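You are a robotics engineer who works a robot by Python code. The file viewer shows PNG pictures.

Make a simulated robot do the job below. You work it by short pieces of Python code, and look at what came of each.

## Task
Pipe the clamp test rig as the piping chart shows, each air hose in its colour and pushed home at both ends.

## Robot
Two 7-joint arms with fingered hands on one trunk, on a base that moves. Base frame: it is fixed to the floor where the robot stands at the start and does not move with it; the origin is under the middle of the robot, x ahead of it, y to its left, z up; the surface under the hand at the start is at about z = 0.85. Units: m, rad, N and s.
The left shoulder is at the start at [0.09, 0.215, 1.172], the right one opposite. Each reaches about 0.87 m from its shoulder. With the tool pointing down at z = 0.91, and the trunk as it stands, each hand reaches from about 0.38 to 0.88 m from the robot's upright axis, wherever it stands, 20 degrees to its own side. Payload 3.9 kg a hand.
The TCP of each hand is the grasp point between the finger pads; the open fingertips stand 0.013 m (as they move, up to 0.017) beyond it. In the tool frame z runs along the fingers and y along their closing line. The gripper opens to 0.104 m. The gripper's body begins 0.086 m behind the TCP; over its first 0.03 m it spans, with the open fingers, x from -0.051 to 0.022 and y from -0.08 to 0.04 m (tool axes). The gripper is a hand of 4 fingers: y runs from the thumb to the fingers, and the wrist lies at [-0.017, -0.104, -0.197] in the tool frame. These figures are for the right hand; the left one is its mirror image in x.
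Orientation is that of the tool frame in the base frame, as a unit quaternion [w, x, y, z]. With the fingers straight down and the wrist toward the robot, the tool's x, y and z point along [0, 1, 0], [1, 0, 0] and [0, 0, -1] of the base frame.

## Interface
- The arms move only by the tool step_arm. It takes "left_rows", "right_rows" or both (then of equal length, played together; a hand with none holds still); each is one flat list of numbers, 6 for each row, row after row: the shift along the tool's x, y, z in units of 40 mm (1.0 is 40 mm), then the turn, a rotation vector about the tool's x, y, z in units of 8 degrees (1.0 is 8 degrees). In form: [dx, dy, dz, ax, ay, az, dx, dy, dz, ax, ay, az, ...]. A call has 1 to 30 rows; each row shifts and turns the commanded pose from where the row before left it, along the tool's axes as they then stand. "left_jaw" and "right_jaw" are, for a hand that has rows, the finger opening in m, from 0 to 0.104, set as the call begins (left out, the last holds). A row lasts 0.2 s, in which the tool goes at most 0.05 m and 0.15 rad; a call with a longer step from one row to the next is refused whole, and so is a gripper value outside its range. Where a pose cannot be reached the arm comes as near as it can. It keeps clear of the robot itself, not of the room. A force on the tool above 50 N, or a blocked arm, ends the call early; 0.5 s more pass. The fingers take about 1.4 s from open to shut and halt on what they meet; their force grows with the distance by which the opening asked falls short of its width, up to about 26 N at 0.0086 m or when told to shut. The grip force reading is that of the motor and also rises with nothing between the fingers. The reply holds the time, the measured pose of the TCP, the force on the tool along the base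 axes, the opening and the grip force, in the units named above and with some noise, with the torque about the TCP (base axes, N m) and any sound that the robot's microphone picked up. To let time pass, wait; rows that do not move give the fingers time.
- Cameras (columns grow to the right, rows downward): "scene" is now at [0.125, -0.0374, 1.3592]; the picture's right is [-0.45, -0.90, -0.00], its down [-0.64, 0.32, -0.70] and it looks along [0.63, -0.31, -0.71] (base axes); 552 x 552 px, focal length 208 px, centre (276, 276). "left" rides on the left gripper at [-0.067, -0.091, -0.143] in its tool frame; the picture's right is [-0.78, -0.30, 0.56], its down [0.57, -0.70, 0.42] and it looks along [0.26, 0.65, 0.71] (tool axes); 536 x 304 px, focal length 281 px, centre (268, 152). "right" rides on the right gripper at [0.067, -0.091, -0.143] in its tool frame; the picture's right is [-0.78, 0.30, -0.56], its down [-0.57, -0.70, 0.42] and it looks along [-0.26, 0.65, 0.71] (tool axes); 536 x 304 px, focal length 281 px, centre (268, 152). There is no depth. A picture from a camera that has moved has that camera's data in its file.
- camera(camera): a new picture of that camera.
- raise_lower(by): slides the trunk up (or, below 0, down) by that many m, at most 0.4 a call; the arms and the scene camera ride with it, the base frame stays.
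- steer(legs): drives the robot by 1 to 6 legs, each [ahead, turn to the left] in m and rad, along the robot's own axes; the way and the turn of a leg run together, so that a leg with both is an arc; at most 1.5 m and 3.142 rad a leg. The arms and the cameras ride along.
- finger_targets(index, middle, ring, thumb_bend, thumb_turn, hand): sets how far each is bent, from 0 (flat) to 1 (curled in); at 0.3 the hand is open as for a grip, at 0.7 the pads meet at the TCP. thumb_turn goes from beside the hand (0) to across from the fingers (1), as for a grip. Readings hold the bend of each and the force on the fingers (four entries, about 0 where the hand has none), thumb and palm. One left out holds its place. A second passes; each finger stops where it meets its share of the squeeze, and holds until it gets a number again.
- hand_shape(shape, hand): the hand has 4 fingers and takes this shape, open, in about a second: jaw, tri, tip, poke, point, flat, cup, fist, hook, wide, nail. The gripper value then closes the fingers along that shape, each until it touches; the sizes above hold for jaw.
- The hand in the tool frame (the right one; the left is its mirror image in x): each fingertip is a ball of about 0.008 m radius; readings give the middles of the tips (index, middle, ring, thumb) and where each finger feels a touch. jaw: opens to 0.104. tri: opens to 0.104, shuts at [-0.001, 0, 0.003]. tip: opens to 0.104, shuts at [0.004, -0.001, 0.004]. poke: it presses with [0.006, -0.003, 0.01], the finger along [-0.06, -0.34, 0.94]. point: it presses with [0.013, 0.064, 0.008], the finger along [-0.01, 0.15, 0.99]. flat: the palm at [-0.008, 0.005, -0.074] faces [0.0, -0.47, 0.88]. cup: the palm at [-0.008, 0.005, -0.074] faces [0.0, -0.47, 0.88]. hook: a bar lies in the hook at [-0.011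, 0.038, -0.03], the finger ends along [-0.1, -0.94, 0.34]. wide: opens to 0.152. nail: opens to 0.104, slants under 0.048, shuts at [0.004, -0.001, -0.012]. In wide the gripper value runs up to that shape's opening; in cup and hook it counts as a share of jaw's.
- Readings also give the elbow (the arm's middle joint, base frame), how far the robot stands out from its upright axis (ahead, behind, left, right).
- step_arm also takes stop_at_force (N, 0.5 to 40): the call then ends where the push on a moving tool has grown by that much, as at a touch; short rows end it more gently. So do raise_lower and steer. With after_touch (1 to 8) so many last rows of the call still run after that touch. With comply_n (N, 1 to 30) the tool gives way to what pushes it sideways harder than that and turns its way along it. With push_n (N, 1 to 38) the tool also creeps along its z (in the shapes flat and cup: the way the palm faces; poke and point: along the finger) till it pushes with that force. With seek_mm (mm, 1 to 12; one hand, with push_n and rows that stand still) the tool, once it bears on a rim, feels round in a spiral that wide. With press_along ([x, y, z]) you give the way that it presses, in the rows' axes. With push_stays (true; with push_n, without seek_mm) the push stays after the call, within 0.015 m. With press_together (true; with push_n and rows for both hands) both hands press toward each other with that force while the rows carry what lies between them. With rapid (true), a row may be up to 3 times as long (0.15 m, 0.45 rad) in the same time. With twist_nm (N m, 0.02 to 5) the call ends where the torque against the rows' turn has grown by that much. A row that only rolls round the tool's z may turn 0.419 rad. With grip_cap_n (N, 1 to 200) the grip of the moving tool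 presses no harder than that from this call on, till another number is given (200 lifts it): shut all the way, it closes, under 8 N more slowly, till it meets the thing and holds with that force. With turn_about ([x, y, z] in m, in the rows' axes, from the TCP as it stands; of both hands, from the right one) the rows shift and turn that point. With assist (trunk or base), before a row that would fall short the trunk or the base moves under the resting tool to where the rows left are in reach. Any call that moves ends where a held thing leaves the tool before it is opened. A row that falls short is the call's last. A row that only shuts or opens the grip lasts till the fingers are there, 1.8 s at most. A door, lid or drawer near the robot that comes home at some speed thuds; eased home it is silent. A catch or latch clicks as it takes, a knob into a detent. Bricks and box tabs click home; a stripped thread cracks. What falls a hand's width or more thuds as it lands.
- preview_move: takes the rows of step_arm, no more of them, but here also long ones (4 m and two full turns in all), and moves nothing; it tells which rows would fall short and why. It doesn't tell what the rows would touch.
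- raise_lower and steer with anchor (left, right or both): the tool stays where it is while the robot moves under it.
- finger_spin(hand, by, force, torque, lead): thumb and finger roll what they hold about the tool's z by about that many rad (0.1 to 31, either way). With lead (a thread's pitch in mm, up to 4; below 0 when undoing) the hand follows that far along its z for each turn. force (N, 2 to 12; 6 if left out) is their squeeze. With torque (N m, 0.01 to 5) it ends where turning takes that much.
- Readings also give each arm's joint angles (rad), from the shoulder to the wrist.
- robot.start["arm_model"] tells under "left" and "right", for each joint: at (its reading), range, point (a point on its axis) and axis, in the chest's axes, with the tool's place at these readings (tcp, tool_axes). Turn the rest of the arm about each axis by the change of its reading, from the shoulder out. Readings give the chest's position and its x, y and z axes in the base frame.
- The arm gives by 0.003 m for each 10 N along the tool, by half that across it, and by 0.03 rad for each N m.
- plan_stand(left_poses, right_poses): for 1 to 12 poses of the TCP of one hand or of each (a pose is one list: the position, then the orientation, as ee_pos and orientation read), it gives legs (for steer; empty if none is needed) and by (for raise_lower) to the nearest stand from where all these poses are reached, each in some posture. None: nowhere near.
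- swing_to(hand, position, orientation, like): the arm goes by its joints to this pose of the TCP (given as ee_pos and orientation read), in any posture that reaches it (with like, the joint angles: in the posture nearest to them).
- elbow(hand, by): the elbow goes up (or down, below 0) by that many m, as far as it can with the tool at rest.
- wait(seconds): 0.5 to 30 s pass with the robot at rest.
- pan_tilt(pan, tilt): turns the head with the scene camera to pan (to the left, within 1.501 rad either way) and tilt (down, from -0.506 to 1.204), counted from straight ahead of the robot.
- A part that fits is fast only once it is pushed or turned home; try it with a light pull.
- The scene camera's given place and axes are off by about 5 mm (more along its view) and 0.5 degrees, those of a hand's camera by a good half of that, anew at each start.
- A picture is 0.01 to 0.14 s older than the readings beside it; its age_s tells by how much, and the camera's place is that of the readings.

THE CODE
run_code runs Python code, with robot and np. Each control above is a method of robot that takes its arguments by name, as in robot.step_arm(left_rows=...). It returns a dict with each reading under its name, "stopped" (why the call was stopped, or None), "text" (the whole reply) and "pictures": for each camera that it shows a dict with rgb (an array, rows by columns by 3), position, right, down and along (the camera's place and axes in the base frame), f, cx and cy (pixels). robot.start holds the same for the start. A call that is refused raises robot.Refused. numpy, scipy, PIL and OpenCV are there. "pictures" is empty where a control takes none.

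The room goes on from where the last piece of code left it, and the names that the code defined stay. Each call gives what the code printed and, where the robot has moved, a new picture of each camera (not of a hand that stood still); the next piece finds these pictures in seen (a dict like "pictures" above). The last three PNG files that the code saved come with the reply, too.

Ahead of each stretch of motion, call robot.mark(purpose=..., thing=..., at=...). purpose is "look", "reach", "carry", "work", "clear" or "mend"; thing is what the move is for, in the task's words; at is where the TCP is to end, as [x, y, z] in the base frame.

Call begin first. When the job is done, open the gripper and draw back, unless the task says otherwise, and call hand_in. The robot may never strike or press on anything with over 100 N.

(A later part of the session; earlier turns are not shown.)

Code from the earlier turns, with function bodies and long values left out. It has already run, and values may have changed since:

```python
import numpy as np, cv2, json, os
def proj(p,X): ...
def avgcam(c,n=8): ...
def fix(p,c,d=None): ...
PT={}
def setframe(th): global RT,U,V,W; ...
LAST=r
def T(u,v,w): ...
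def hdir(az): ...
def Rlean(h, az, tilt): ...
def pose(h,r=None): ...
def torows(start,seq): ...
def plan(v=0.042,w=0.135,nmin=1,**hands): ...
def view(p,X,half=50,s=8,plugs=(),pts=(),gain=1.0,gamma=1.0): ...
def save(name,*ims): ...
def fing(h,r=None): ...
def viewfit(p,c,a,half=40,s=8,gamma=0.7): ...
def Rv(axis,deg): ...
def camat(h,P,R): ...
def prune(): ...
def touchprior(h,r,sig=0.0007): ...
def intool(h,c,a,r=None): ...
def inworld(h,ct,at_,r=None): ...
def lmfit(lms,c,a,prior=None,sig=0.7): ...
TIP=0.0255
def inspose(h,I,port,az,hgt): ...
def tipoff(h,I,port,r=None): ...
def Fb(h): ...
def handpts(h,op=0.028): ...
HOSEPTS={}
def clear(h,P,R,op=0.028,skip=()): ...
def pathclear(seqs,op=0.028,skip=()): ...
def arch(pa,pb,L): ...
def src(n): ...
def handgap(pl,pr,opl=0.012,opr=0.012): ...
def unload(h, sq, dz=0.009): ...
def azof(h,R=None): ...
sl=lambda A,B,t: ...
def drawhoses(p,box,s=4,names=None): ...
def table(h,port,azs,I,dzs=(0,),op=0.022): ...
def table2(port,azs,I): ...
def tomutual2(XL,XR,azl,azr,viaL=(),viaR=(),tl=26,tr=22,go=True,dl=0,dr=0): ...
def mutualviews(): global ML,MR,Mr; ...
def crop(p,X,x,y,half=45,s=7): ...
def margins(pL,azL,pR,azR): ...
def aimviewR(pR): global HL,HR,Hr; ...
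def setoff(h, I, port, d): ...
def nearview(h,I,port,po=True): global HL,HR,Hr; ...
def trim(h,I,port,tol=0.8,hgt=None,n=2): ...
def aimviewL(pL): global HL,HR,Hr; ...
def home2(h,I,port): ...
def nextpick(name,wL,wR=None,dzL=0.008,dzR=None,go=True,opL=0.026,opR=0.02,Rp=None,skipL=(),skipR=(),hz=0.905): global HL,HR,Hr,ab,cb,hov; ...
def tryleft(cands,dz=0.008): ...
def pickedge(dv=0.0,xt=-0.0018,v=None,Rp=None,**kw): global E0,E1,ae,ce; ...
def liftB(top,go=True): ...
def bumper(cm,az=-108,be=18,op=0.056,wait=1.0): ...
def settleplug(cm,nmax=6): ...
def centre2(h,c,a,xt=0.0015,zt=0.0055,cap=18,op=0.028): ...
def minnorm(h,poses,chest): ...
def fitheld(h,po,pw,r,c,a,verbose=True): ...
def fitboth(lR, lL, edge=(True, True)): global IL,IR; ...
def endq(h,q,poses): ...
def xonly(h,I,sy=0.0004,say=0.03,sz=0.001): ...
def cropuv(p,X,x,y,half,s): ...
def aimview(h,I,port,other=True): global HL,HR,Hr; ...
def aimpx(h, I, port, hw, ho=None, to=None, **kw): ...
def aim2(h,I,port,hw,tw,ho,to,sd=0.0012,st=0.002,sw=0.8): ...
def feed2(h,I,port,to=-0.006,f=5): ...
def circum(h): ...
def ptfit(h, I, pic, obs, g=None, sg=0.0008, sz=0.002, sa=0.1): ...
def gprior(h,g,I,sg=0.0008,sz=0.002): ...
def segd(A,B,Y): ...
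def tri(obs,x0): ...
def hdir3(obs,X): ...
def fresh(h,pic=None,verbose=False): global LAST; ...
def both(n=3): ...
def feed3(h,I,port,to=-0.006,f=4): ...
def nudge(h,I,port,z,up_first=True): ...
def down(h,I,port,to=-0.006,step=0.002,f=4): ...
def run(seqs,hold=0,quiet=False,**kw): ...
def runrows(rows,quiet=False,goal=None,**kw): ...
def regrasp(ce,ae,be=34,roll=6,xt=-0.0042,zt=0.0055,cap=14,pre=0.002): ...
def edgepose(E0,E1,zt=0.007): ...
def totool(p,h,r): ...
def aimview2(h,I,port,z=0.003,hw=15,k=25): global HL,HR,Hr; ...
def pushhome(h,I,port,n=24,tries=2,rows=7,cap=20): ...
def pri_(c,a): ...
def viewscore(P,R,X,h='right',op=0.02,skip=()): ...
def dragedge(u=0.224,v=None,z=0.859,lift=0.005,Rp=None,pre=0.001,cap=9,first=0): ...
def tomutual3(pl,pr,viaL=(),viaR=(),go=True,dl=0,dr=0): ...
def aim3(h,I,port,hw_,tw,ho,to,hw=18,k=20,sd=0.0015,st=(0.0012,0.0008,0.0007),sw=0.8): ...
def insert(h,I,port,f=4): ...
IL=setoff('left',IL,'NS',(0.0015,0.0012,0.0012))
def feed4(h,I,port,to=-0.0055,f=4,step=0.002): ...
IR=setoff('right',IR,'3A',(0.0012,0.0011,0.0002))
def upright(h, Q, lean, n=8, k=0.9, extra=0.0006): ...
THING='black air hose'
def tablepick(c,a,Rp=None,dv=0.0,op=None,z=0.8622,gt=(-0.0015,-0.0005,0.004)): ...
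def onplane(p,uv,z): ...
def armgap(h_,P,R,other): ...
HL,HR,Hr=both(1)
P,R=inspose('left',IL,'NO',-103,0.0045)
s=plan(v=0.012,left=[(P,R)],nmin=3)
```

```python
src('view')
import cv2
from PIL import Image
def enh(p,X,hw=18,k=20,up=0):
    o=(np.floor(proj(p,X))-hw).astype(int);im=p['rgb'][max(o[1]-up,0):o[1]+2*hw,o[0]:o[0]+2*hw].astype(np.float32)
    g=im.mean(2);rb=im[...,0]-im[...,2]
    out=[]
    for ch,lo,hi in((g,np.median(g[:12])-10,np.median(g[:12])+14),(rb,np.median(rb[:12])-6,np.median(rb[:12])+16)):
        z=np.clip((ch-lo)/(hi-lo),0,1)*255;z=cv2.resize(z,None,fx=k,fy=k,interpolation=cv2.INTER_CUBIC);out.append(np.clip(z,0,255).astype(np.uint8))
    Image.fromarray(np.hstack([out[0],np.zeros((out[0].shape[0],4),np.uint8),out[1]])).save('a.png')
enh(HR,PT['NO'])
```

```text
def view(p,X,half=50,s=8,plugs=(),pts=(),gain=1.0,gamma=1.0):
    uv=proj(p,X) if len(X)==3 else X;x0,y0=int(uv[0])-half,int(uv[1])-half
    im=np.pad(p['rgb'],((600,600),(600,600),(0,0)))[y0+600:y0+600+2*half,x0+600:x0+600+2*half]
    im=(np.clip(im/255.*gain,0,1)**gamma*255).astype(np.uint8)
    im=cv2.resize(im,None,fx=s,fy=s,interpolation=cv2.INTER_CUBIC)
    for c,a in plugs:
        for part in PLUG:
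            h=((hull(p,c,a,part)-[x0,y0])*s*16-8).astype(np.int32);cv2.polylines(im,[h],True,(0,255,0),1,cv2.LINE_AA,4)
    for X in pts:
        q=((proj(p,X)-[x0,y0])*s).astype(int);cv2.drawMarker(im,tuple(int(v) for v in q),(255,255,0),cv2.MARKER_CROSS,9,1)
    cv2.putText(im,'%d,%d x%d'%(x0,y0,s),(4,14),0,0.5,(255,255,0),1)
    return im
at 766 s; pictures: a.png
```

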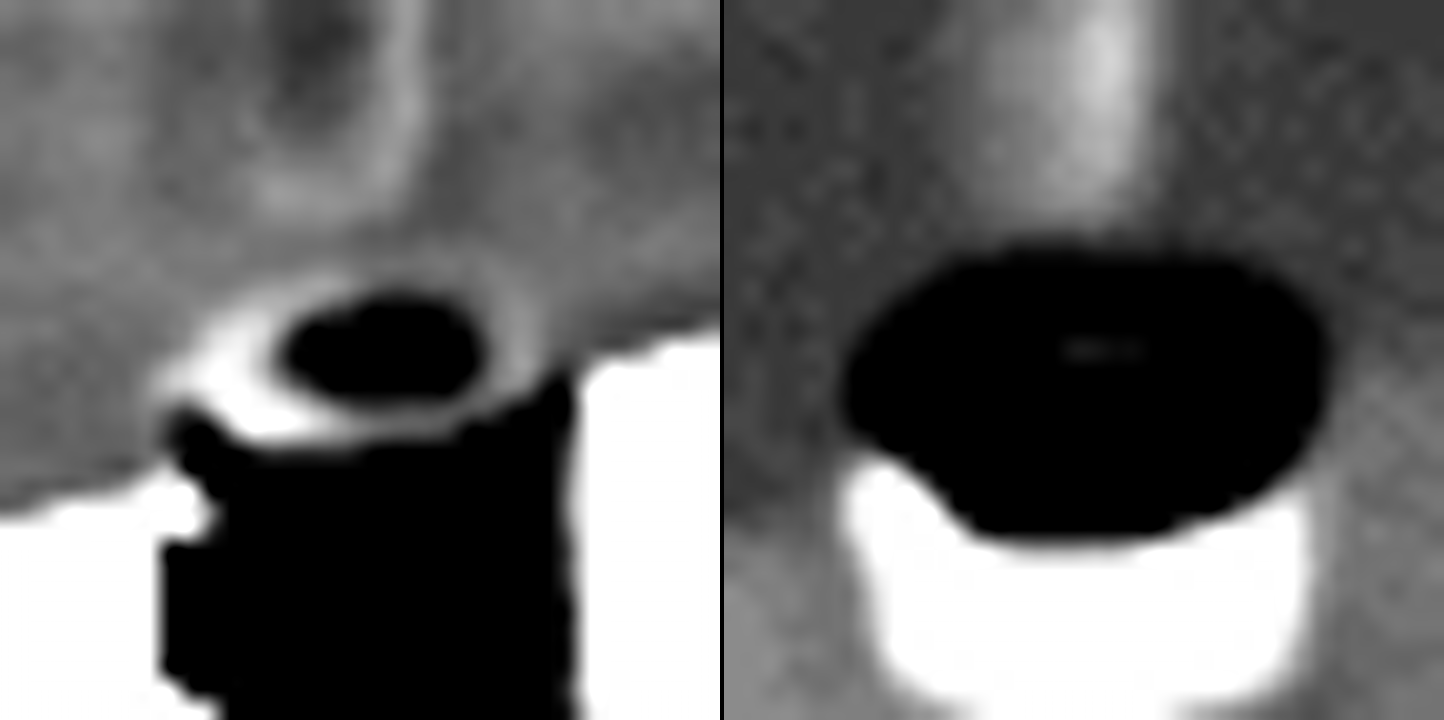

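```python
d,mx=aim3('left',IL,'NO',(356,386),None,(376,351),(337,183));print(mx)
```

```text
aim3: tip-port [-1.2  0.4  7. ] port shift [ 0.8  0.8 -0.5] tip shift (tool) [ 0.2 -0.8  0. ] res [ 0.  -0.5  0.4 -0.1]
0.9809691128694237
at 766 s; pictures: none, as the robot has not moved
```

```python
IL=setoff('left',IL,'NO',d)
ok=insert('left',IL,'NO');print(ok,tipoff('left',IL,'NO'))
aimview2('left',IL,'NO',hw=18,k=20)
```

```text
left feed [ 0.  -1.4  0.6] [-0.2  0.9  1.2] stopped in row 4 (left
False [ 0.  -1.4  0.6]
tipoff [ 0.  -1.4  0.6] a [-0.01 -0.01 -1.  ]
own port at [371. 374.] model tip at [385. 335.] crop px/mm u,v,z [[-14.0, -20.0], [-21.0, 19.0], [-14.0, -9.0]]
other port at [367. 369.] model tip at [384. 360.] crop px/mm u,v,z [[27.0, -7.0], [-12.0, -12.0], [0.0, -23.0]]
at 768 s; pictures: scene, left, a.png, b.png
```

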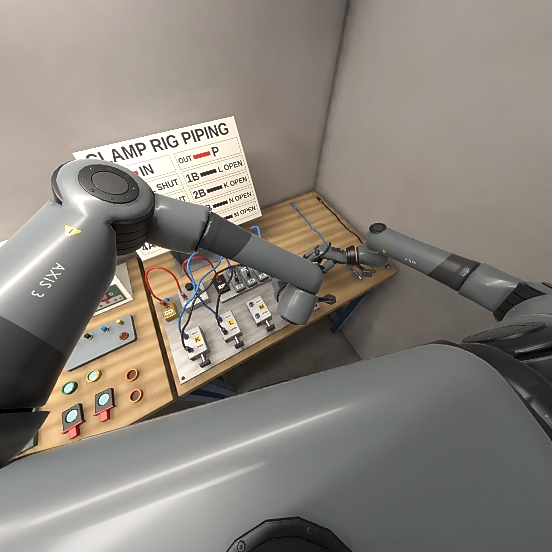

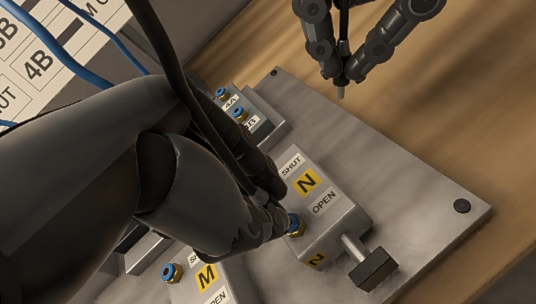

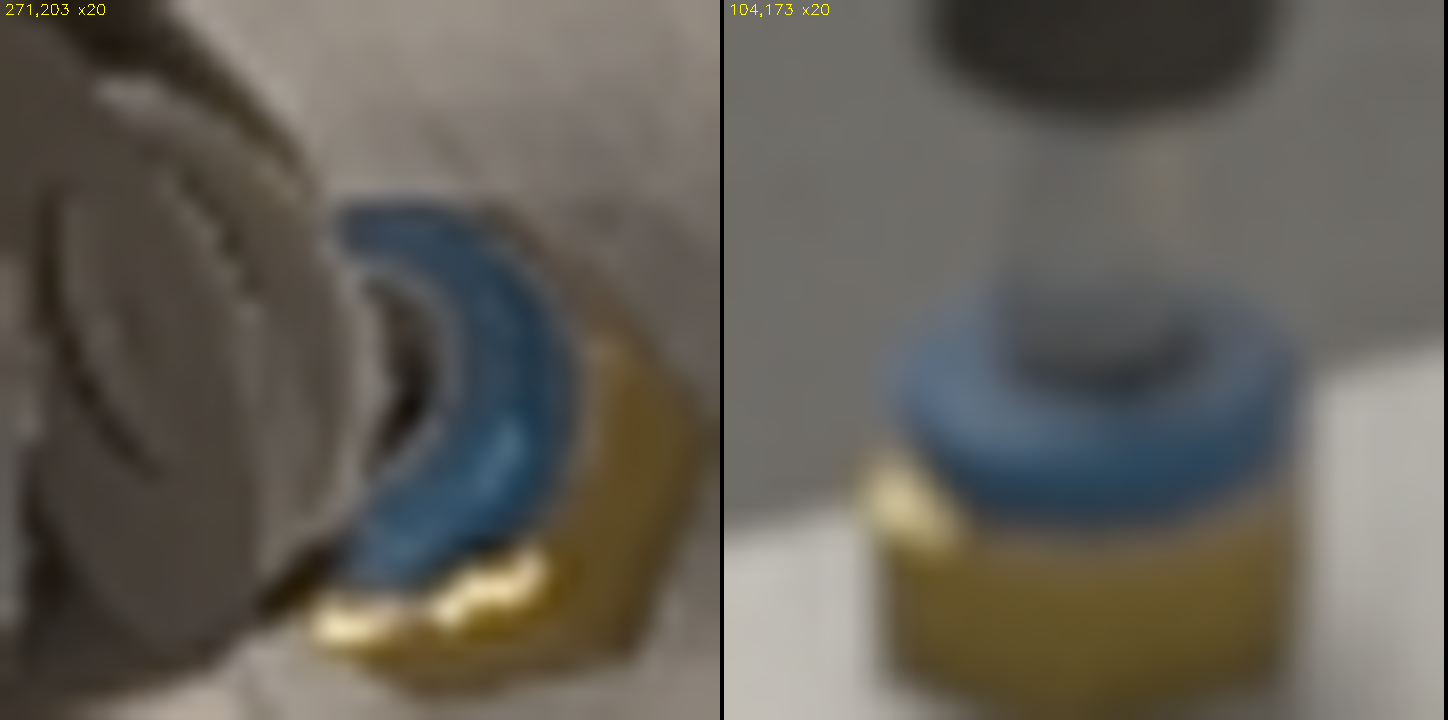

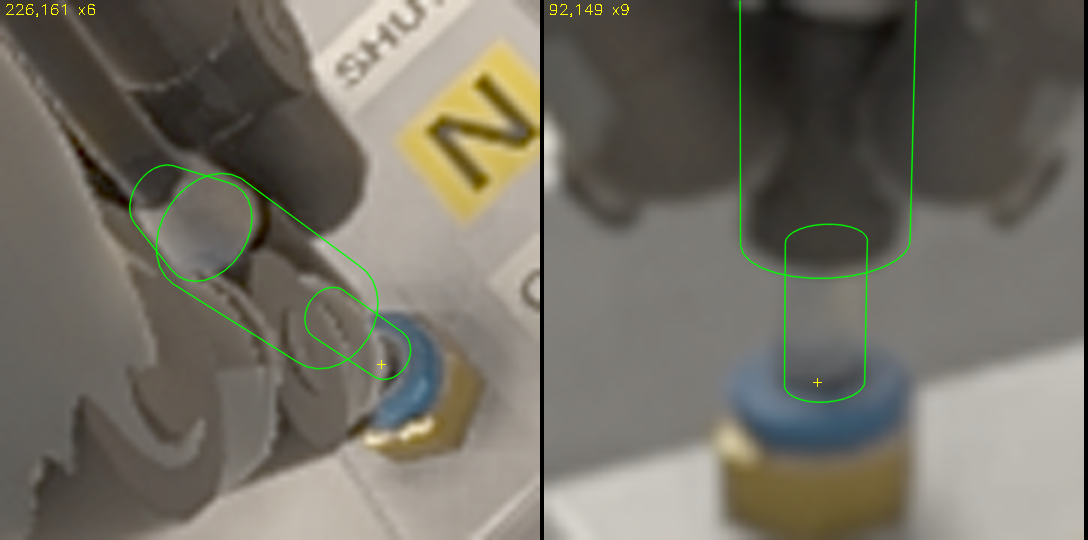

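```python
save('a.png',view(HL,PT['NO'],10,36,gamma=0.55,gain=1.3),view(HR,PT['NO'],10,36,gamma=0.8,gain=1.3))
for p in (HL,HR):
    o=np.floor(proj(p,PT['NO']))-10;print(((proj(p,PT['NO'])-o)*36).round())
print(Fb('left'))
```

```text
[379. 386.]
[372. 376.]
[-0.2  0.9  1.2]
at 768 s; pictures: a.png
```

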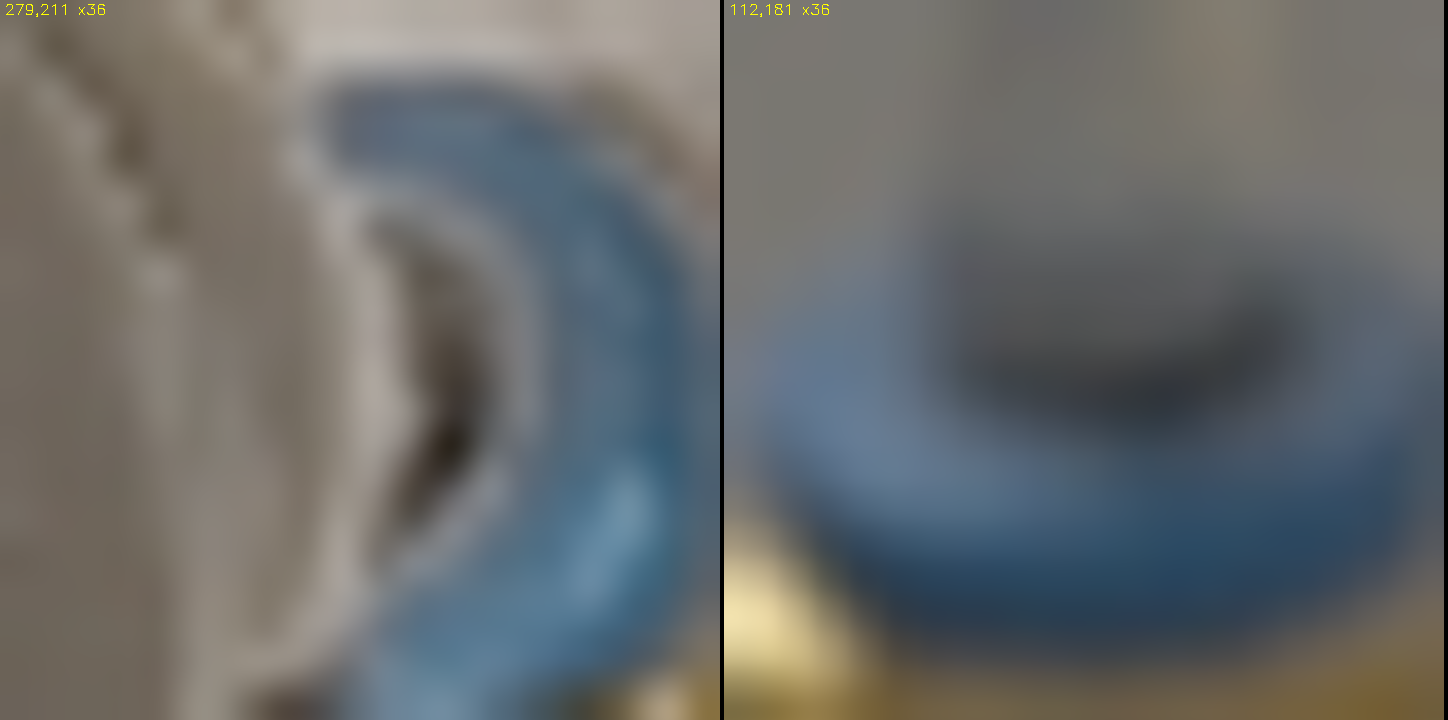

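```python
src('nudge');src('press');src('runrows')
IL=setoff('left',IL,'NO',(0.0003,0.0012,0.0003))
```

```text
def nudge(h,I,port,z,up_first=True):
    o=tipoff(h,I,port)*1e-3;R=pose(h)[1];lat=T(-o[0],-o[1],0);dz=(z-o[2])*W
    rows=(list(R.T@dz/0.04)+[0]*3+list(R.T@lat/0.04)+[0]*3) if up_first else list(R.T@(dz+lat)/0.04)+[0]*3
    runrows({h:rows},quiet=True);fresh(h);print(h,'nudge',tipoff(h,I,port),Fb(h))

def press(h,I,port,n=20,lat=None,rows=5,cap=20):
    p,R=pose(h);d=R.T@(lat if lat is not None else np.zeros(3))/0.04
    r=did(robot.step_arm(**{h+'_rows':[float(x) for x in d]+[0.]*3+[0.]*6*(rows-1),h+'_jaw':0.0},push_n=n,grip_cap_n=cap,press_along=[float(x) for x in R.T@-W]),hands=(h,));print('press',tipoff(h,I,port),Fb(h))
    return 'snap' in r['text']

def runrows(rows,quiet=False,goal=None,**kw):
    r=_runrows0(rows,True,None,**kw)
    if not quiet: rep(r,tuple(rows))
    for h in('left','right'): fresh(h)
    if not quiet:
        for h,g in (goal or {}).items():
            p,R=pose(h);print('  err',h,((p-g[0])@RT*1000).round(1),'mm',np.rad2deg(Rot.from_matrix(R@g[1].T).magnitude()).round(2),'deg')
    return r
at 768 s; pictures: none, as the robot has not moved
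```

```python
ok=insert('left',IL,'NO');print(ok,tipoff('left',IL,'NO'))
aimview2('left',IL,'NO',hw=18,k=20)
```

```text
left feed [ 0.3 -0.3 -3. ] [-0.7 -0.7  1.1] stopped in row 5 (left
t 771.2 stopped None
  left pinch [ 0.3565 -0.229   0.927 ] F [-1.7, 1.7, 14.9] open 0.0009 grip 19.7 q [1.641, 0.103, -1.901, 1.628, -2.339, 1.251, -0.89]
  > left joints allow a turn about the tool's z of: [2.443, -5.236]
  > heard: snap
press [  0.7   0.1 -14.3] [-1.2  2.1 14.9]
True [  1.9  -0.4 -12.7]
tipoff [  1.9  -0.4 -12.7] a [ 0. -0. -1.]
own port at [369. 371.] model tip at [530. 442.] crop px/mm u,v,z [[-14.0, -21.0], [-22.0, 21.0], [-16.0, -10.0]]
other port at [379. 366.] model tip at [431. 624.] crop px/mm u,v,z [[27.0, -7.0], [-12.0, -12.0], [0.0, -23.0]]
at 771 s; pictures: scene, left, a.png, b.png
```

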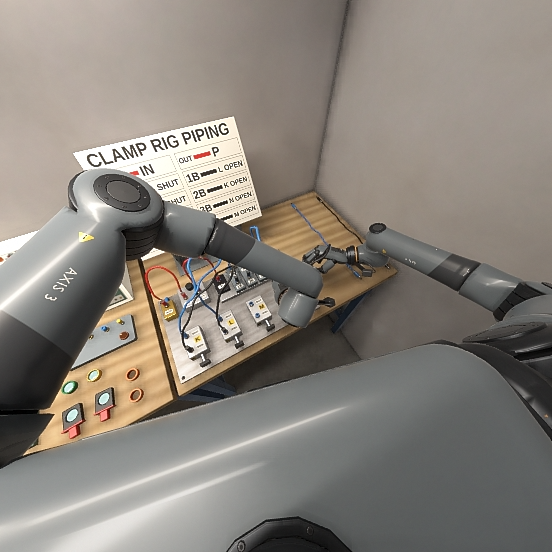

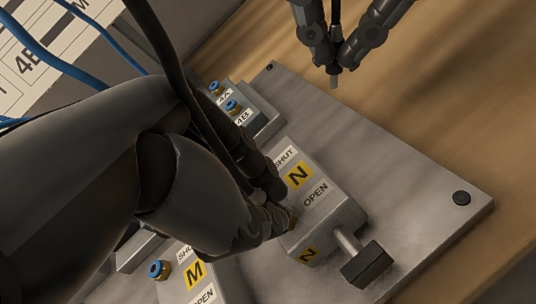

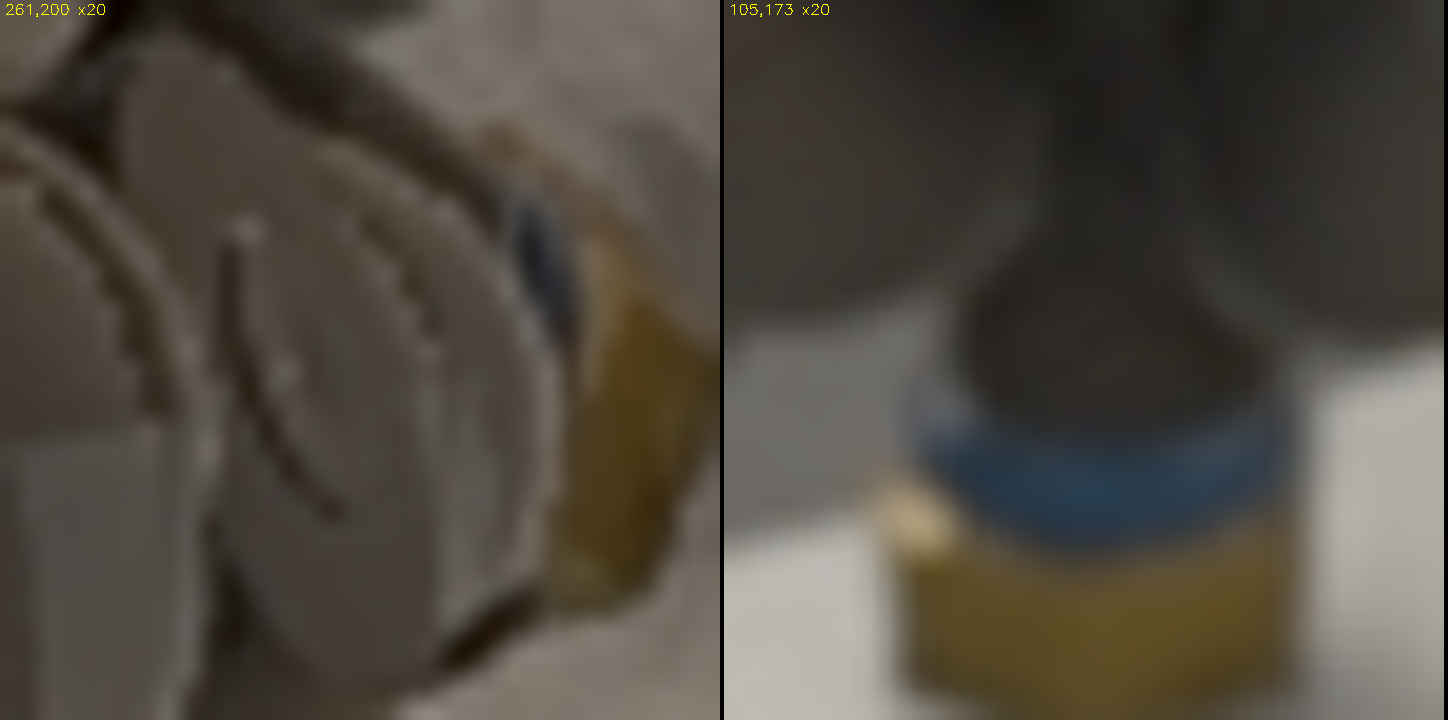

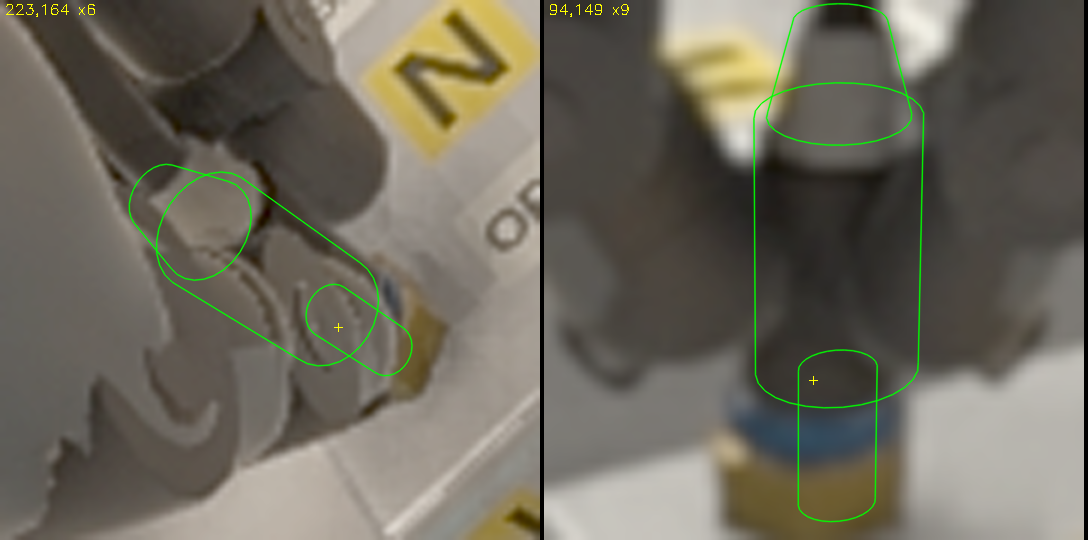

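```python
for az in(105,110,115,120,125,130,135):
    P,R=inspose('right',IR,'3B',az,0.0045);P2,R2=inspose('right',IR,'3B',az,-0.0135)
    q,m=endq('right',np.array(LAST['right_joint angles']),[(P+0.03*W,R),(P,R),(P2,R2)])
    print(az,(P@RT).round(4),clear('right',P,R,0.016,skip=('3B',)),clear('right',P2,R2,0.024,skip=('3B',)),round(m,2))
SC=fix(avgcam('scene',2),'scene')
save('a.png',drawhoses(SC,np.array([130,190,400,380])))
print((pose('left')[0]@RT).round(4),(pose('right')[0]@RT).round(4),azof('right'))
```

```text
105 [ 0.5055 -0.1991  0.9442] [(-19, '3A-NS', 'wrist'), (21, '2B', 'index'), (25, '2B-KO', 'index')] [(-19, '3A-NS', 'wrist'), (11, 'manifold', 'thumb'), (19, '3A', 'middle')] -0.78
110 [ 0.5056 -0.1994  0.9442] [(-12, '3A-NS', 'wrist'), (20, '2B', 'index'), (23, '2B-KO', 'index')] [(-11, '3A-NS', 'wrist'), (11, 'manifold', 'thumb'), (18, '3A', 'middle')] -0.83
115 [ 0.5056 -0.1997  0.9442] [(-4, '3A-NS', 'wrist'), (19, '2B', 'index'), (22, '2B-KO', 'index')] [(-3, '3A-NS', 'wrist'), (11, 'manifold', 'thumb'), (18, '2B', 'index')] -0.97
120 [ 0.5057 -0.2     0.9442] [(4, '3A-NS', 'wrist'), (18, '2B', 'index'), (21, '2B-KO', 'index')] [(5, '3A-NS', 'camera'), (11, 'manifold', 'thumb'), (16, '2B', 'index')] -1.18
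125 [ 0.5059 -0.2003  0.9442] [(11, '3A-NS', 'wrist'), (17, '2B', 'index'), (19, '2B-KO', 'index')] [(10, '3A-NS', 'camera'), (11, 'manifold', 'thumb'), (14, '2B', 'index')] -0.13
130 [ 0.506  -0.2006  0.9442] [(16, '2B', 'index'), (17, '3A-NS', 'palm'), (18, '2B-KO', 'index')] [(11, 'manifold', 'thumb'), (12, '2B', 'index'), (16, '2B-KO', 'index')] -5.79
135 [ 0.5062 -0.2008  0.9442] [(14, '3A-NS', 'palm'), (16, '2B', 'index'), (17, '2B-KO', 'index')] [(10, '2B', 'index'), (11, 'manifold', 'thumb'), (14, '2B-KO', 'index')] 0.25
[ 0.3585 -0.2254  0.9322] [ 0.4001 -0.3281  0.9459] 117.75756889897492
at 771 s; pictures: a.png
```

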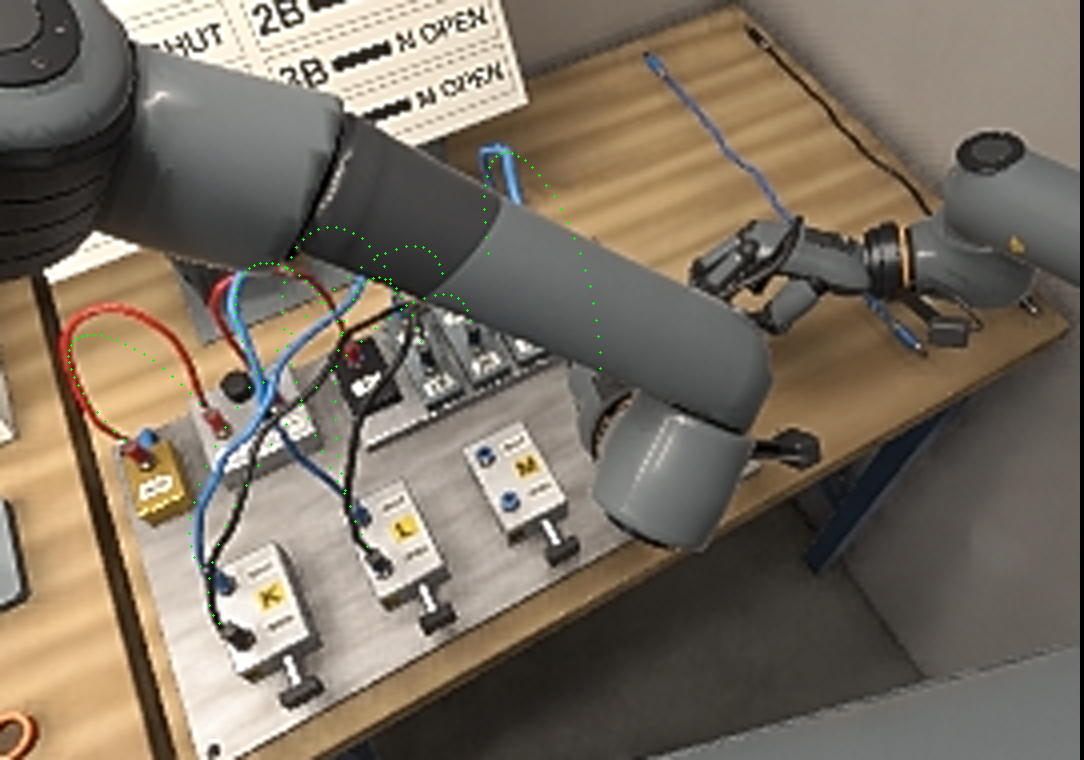

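```python
HOSEPTS['3B-NO']=arch('3B','NO',0.47)
prh=inspose('right',IR,'3B',125,0.0045);c_,a_=prh[0]+prh[1]@IR[0],prh[1]@IR[1]
X=[PT['3B'],PT['3B']+0.012*W]
N_,S_=handpts('right',0.012);YR=prh[0]+S_[:,:3]@prh[1].T
out=[]
for u in(0.35,0.37,0.39,0.41,0.43):
  for v in(-0.17,-0.155,-0.14,-0.125):
    for z in(0.955,0.97,0.99):
      for az in(-95,-85,-75,-65):
        for roll in(0,10,20):
          for ln in(14,22):
            R=Rv(hdir(az),roll)@Rlean('left',az,ln);P=T(u,v,z)
            vs=viewscore(P,R,X,h='left',op=0.022,skip=())
            if vs is None or vs[0]<0.003 or vs[1]<0.002: continue
            cl=clear('left',P,R,0.022)
            if cl[0][0]<10: continue
            cam=camat('left',P,R);o=cam['position'];occ=min((segd(o,x+(o-x)*0.02,YR)-S_[:,3]).min() for x in X[:1])
            dv=X[0]-o;dist=np.linalg.norm(dv);el=np.rad2deg(np.arcsin(-dv[2]/dist));azv=np.rad2deg(np.arctan2((dv@RT)[1],(dv@RT)[0]))
            out.append((round(el),round(dist,3),round(azv),u,v,z,az,roll,ln,cl[0],round(occ*1e3),np.round(vs[2][0]).tolist(),round(vs[1]*1e3)))
out.sort(key=lambda o:o[0]+o[1]*200);print(len(out))
for o in out[:25]: print(o)
cam=camat('right',*prh);dv=X[0]-cam['position'];print('own',np.rad2deg(np.arctan2((dv@RT)[1],(dv@RT)[0])))
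```

```text
1161
(37, np.float64(0.257), 5, 0.43, -0.155, 0.955, -75, 20, 14, (34, 'M', 'thumb'), 7, [341.0, 161.0], 2)
(37, np.float64(0.257), -3, 0.43, -0.125, 0.955, -75, 20, 14, (26, 'MS', 'thumb'), 9, [376.0, 150.0], 22)
(39, np.float64(0.247), 3, 0.43, -0.125, 0.955, -65, 20, 14, (28, 'MS', 'thumb'), 7, [396.0, 155.0], 9)
(36, np.float64(0.264), 3, 0.43, -0.17, 0.955, -85, 20, 14, (35, 'NS', 'thumb'), 8, [310.0, 168.0], 9)
(35, np.float64(0.269), -7, 0.43, -0.155, 0.955, -95, 20, 14, (28, '2B-KO', 'palm'), 10, [309.0, 164.0], 27)
(36, np.float64(0.264), -1, 0.43, -0.155, 0.955, -85, 20, 14, (34, 'M', 'thumb'), 9, [325.0, 161.0], 19)
(36, np.float64(0.264), -5, 0.43, -0.14, 0.955, -85, 20, 14, (31, '2B-KO', 'palm'), 10, [340.0, 155.0], 26)
(35, np.float64(0.271), -11, 0.43, -0.14, 0.955, -95, 20, 14, (23, '2B-KO', 'palm'), 11, [323.0, 156.0], 27)
(38, np.float64(0.256), 2, 0.43, -0.14, 0.955, -65, 20, 22, (34, 'M', 'thumb'), 7, [367.0, 171.0], 12)
(36, np.float64(0.266), -9, 0.43, -0.125, 0.955, -85, 20, 14, (24, 'MS', 'thumb'), 11, [356.0, 148.0], 26)
(38, np.float64(0.256), -3, 0.43, -0.125, 0.955, -65, 20, 22, (28, 'MS', 'thumb'), 8, [386.0, 168.0], 22)
(37, np.float64(0.262), 3, 0.41, -0.125, 0.955, -65, 20, 14, (26, 'MS', 'thumb'), 8, [393.0, 140.0], 10)
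(38, np.float64(0.257), 1, 0.43, -0.14, 0.955, -75, 20, 14, (34, 'M', 'thumb'), 8, [358.0, 156.0], 13)
(35, np.float64(0.273), 5, 0.41, -0.155, 0.955, -75, 20, 14, (34, 'M', 'thumb'), 8, [338.0, 148.0], 4)
(35, np.float64(0.273), 1, 0.41, -0.14, 0.955, -75, 20, 14, (34, 'M', 'thumb'), 9, [354.0, 143.0], 14)
(35, np.float64(0.273), -3, 0.41, -0.125, 0.955, -75, 20, 14, (25, 'MS', 'thumb'), 10, [371.0, 138.0], 22)
(36, np.float64(0.268), -3, 0.43, -0.17, 0.955, -95, 20, 14, (33, '2B-KO', 'palm'), 10, [295.0, 172.0], 23)
(36, np.float64(0.268), -2, 0.43, -0.17, 0.955, -85, 20, 22, (35, 'NS', 'thumb'), 9, [302.0, 175.0], 21)
(37, np.float64(0.263), 4, 0.43, -0.17, 0.955, -75, 20, 22, (32, 'NS', 'thumb'), 7, [317.0, 174.0], 7)
(36, np.float64(0.268), -6, 0.43, -0.155, 0.955, -85, 20, 22, (34, 'M', 'thumb'), 10, [317.0, 170.0], 27)
(37, np.float64(0.263), 0, 0.43, -0.155, 0.955, -75, 20, 22, (34, 'M', 'thumb'), 8, [333.0, 170.0], 17)
(37, np.float64(0.263), -4, 0.43, -0.14, 0.955, -75, 20, 22, (34, 'M', 'thumb'), 9, [350.0, 167.0], 25)
(34, np.float64(0.279), 2, 0.39, -0.125, 0.955, -65, 20, 14, (30, 'MO', 'thumb'), 9, [391.0, 127.0], 10)
(35, np.float64(0.274), -15, 0.43, -0.125, 0.955, -95, 20, 14, (19, '1B-LO', 'wrist'), 12, [337.0, 148.0], 28)
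(33, np.float64(0.285), -3, 0.41, -0.17, 0.955, -95, 20, 14, (36, 'NS', 'index'), 10, [289.0, 162.0], 22)
own 7.606043194752017
at 771 s; pictures: none, as the robot has not moved
```

```python
pv=(T(0.428,-0.152,0.958),Rv(hdir(-90),20)@Rlean('left',-90,14))
Pl,Rl=pose('left');Pr,Rr=pose('right');e=hdir(azof('left'))
wL=[(Pl+0.016*W-0.008*e,Rl),(Pl+0.034*W-0.045*e,sl(Rl,pv[1],0.3)),pv]
wR=[(T(0.455,-0.295,0.985),sl(Rr,prh[1],0.55)),(T(0.497,-0.222,0.978),prh[1]),(prh[0]+0.012*W,prh[1]),prh]
sq=plan(left=wL,right=wR,v=0.026)
pathclear({'left':sq['left']},0.022,skip=('NO','3B-NO'));pathclear({'right':sq['right']},0.012,skip=('3B','3B-NO'))
print('gap',min(handgap(a,b) for a,b in zip(sq['left'],sq['right'])))
rows={'left':unload('left',sq['left'],0.007),'right':torows(pose('right'),[pose('right')]+sq['right'])}
r=robot.preview_move(**{h+'_rows':[float(v) for v in x] for h,x in rows.items()});print(len(rows['left'])//6,r['text'])
for h in sq: q,m=endq(h,np.array(LAST[h+'_joint angles']),sq[h]);print(h,q.round(2),round(m,2))
print([(p@RT).round(3).tolist() for p,_ in sq['left']]);print(Fb('left'))
```

```text
clearance left [((-1, '3A-NS', 'middle'), 0), ((1, '3A-NS', 'index'), 2), ((2, '3A-NS', 'middle'), 1)]
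 clearance right [((10, '3A-NS', 'wrist'), 8), ((11, '3A-NS', 'wrist'), 9), ((15, '3A-NS', 'wrist'), 7)]
gap (48, 'camera', 'camera')
11 every row is in reach
left fingertips at the last pose, as now bent (base frame): [[0.461, -0.04, 0.957], [0.457, -0.023, 0.953], [0.418, 0.003, 1.008], [0.442, -0.037, 0.95]]
right fingertips at the last pose, as now bent (base frame): [[0.541, -0.051, 0.942], [0.558, -0.06, 0.942], [0.557, -0.095, 1.003], [0.536, -0.068, 0.939]]
left [ 1.66  0.26 -2.04  1.87 -2.64  1.48 -0.45] 0.22
right [ 0.72  0.98 -1.29  1.85  0.73 -0.39  0.44] 0.39
[[0.359, -0.223, 0.937], [0.36, -0.218, 0.946], [0.363, -0.205, 0.954], [0.366, -0.192, 0.961], [0.373, -0.179, 0.966], [0.387, -0.173, 0.964], [0.4, -0.166, 0.962], [0.414, -0.159, 0.96], [0.423, -0.154, 0.959], [0.428, -0.152, 0.958]]
[-1.2  2.1 14.9]
at 771 s; pictures: scene
```

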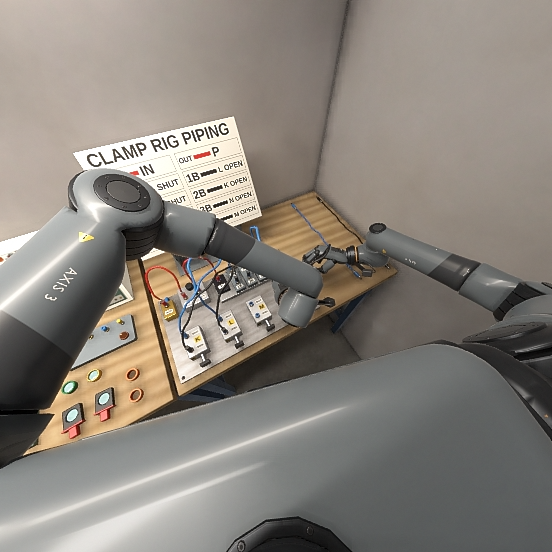

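```python
robot.mark(purpose="carry",thing=THING,at=[float(x) for x in prh[0]])
r=runrows(rows,goal={'right':prh,'left':pv},left_jaw=0.021)
fing('right')
aimview2('right',IR,'3B',hw=18,k=20)
```

```text
t 773.8 stopped None
  left pinch [ 0.4276 -0.1555  0.9551] F [0.5, 0.1, -0.5] open 0.0206 grip 0.1 q [1.653, 0.241, -2.046, 1.868, -2.637, 1.491, -0.431]
  right pinch [ 0.5055 -0.1971  0.9394] F [1.1, 1.0, -0.4] open 0.0058 grip 17.7 q [0.668, 0.965, -1.225, 1.854, 0.775, -0.414, 0.354]
  > left joints allow a turn about the tool's z of: [0.524, -0.524]
  > right joints allow a turn about the tool's z of: [0.698, -0.175]
  err right [ 1.4  0.2 -2. ] mm 0.56 deg
  err left [-1.2  1.6 -0.5] mm 0.39 deg
   right_bend [0.71, 0.68, 1.0, 0.68, 1.0]
   right_finger forces [4.6, 15.3, 0.0, 0.1, 14.7, 0.1]
   right_fingertips [[0.0067, 0.0073, 0.003], [-0.0113, 0.011, 0.0031], [-0.03, -0.0041, -0.0641], [-0.0005, -0.0097, 0.0025]]
   right_touch [[0.0018, 0.0055, 0.0007], [-0.0078, 0.0074, 0.0027], None, [-0.0025, -0.004, 0.0021]]
   right_wrist_torque [-0.01, -0.01, 0.01]
tipoff [1.3 0.4 2.5] a [-0.    0.01 -1.  ]
own port at [363. 372.] model tip at [426. 312.] crop px/mm u,v,z [[19.0, -11.0], [-15.0, -25.0], [15.0, -12.0]]
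other port at [367. 360.] model tip at [329. 303.] crop px/mm u,v,z [[-7.0, -11.0], [-19.0, 10.0], [-7.0, -16.0]]
at 774 s; pictures: scene, right, left, a.png, b.png
```

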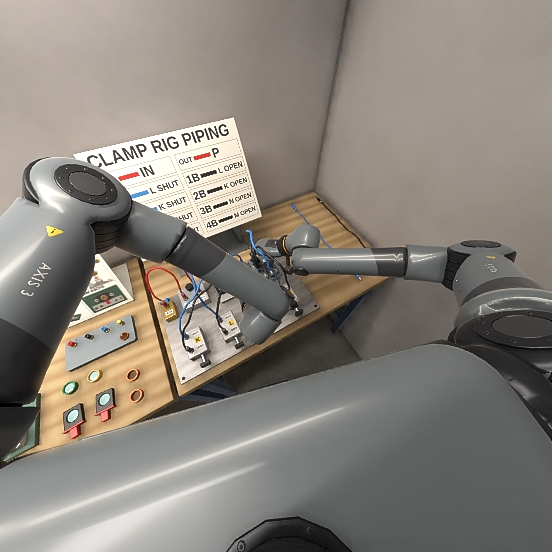

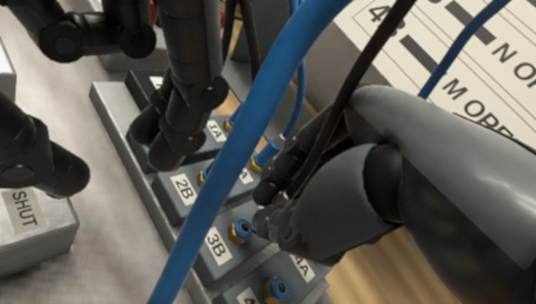

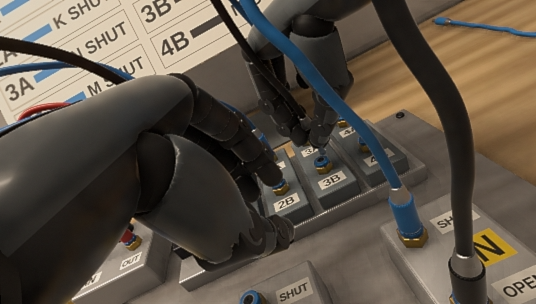

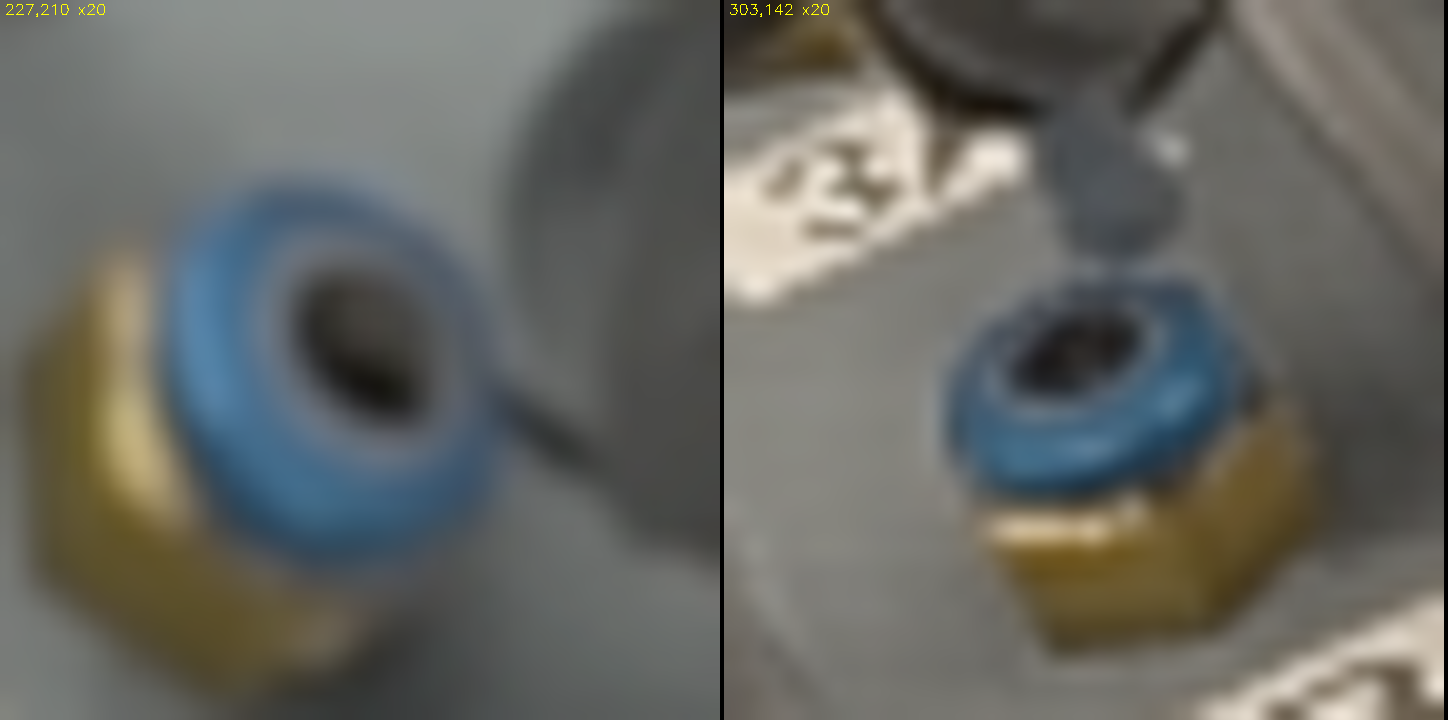

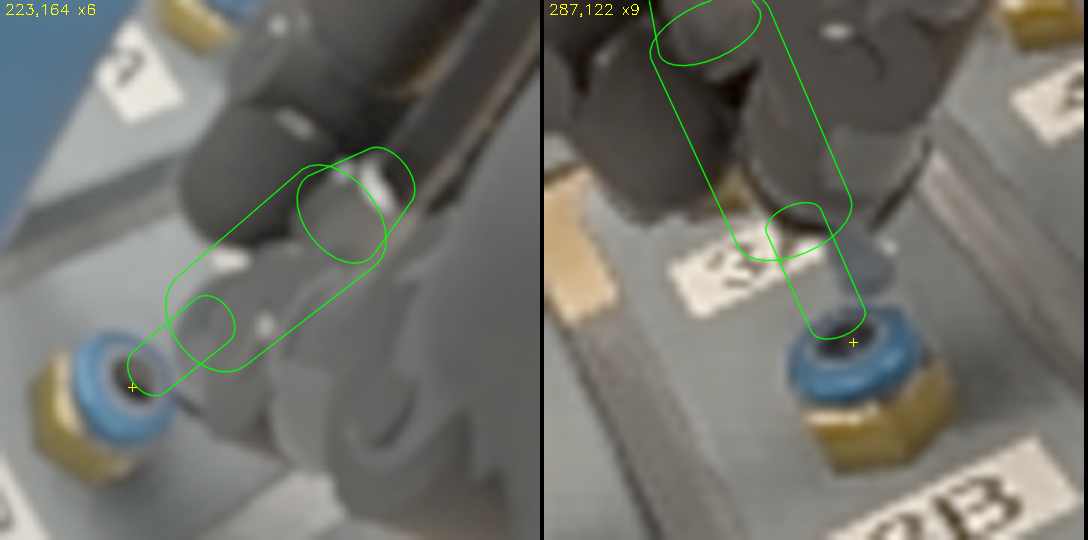

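```python
c,a=inworld('right',*IR)
save('a.png',view(HR,c,40,9,gamma=0.5),view(HL,c,40,9,gamma=0.5))
for p in(HR,HL):
    o=np.floor(proj(p,c))-40
    print([((proj(p,c+a*t)-o)*9).round().tolist() for t in(-0.0205,-0.012,0.012,0.025)])
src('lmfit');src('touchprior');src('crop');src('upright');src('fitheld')
```

```text
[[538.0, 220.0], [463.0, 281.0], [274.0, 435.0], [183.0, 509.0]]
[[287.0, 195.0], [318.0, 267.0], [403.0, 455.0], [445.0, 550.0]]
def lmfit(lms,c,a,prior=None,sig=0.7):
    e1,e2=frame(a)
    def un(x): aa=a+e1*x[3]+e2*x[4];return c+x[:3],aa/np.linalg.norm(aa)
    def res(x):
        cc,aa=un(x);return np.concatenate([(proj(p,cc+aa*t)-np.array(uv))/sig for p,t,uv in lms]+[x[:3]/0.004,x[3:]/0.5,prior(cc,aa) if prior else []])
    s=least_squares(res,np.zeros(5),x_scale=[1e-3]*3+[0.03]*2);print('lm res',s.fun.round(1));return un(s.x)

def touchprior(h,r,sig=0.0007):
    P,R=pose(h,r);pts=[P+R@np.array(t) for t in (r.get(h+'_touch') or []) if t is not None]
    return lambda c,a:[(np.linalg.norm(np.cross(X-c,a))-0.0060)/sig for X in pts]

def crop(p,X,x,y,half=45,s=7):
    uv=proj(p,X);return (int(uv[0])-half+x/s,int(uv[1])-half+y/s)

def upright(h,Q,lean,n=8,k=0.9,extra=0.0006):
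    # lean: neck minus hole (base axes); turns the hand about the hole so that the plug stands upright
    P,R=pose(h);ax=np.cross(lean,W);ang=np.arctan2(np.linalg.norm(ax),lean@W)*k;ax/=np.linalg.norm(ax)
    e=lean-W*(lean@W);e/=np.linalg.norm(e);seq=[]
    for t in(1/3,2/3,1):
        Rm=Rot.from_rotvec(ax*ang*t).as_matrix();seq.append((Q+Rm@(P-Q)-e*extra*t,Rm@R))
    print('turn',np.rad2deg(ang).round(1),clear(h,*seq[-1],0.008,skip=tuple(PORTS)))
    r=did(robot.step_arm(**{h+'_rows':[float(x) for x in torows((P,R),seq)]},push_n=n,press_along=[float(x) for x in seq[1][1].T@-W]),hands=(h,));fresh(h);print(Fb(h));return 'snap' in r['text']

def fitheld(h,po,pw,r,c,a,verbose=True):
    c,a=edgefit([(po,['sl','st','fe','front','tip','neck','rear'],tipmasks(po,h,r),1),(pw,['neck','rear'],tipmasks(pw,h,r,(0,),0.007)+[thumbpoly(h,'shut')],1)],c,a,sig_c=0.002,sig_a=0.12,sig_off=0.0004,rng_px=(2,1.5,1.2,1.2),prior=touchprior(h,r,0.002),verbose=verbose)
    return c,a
at 774 s; pictures: a.png
```

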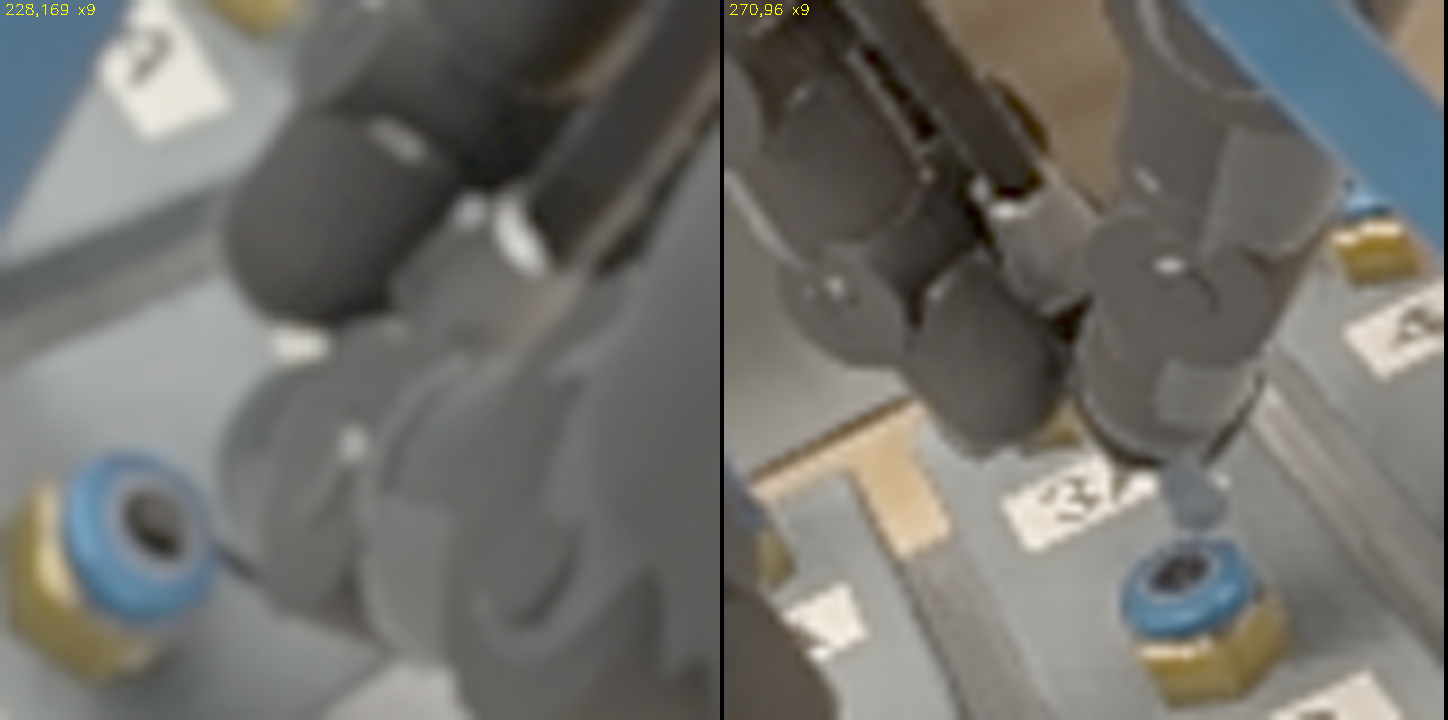

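```python
c0,a0=inworld('right',*IR)
f=lambda p,q:np.floor(proj(p,c0))-40+np.array(q)/9
# remove each camera's offset with the hole
offs={}
for nm,p,q in(('R',HR,(360,345)),('L',HL,(354,352))):
    offs[nm]=np.floor(proj(p,PT['3B']))-18+np.array(q)/20-proj(p,PT['3B']);print(nm,offs[nm].round(2))
tp=touchprior('right',Hr,0.002)
for ownoff in(0,1):
    lm=[(HR,-0.0205,f(HR,(545,232))-ownoff*offs['R']),(HL,-0.0205,f(HL,(298,192))-offs['L']),(HL,0.025,f(HL,(476,510))-offs['L'])]
    c,a=lmfit(lm,c0,a0,prior=tp,sig=0.7);I=intool('right',c,a);print(I,'tip',(I[0]+I[1]*TIP).round(4),tipoff('right',I,'3B'),(a@RT).round(3))
    if ownoff==0: IR2=I;c2,a2=c,a
save('a.png',viewfit(HR,c2,a2,40,7),viewfit(HL,c2,a2,40,7))
print(IR)
```

```text
R [-0.16 -1.37]
L [-0.66 -0.42]
lm res [-0.2  0.7 -0.9 -0.4 -0.   0.   0.6 -0.6 -0.1  0.2  0.  -0.2  0.3  0.2]
(array([-0.0042,  0.0017,  0.0061]), array([-0.1672, -0.1925,  0.9669])) tip [-0.0084 -0.0032  0.0307] [ 4.5 -5.   2.4] [ 0.064 -0.088 -0.994]
lm res [-0.2  0.  -0.  -0.3 -0.   0.1  0.6 -0.7 -0.2  0.2  0.  -0.   0.2  0.3]
(array([-0.0046,  0.0016,  0.0064]), array([-0.1649, -0.1797,  0.9698])) tip [-0.0088 -0.0029  0.0311] [ 4.9 -5.   2. ] [ 0.073 -0.078 -0.994]
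(array([-0.0009,  0.0023,  0.0061]), array([-0.0528, -0.1941,  0.9796]))
at 774 s; pictures: a.png
```

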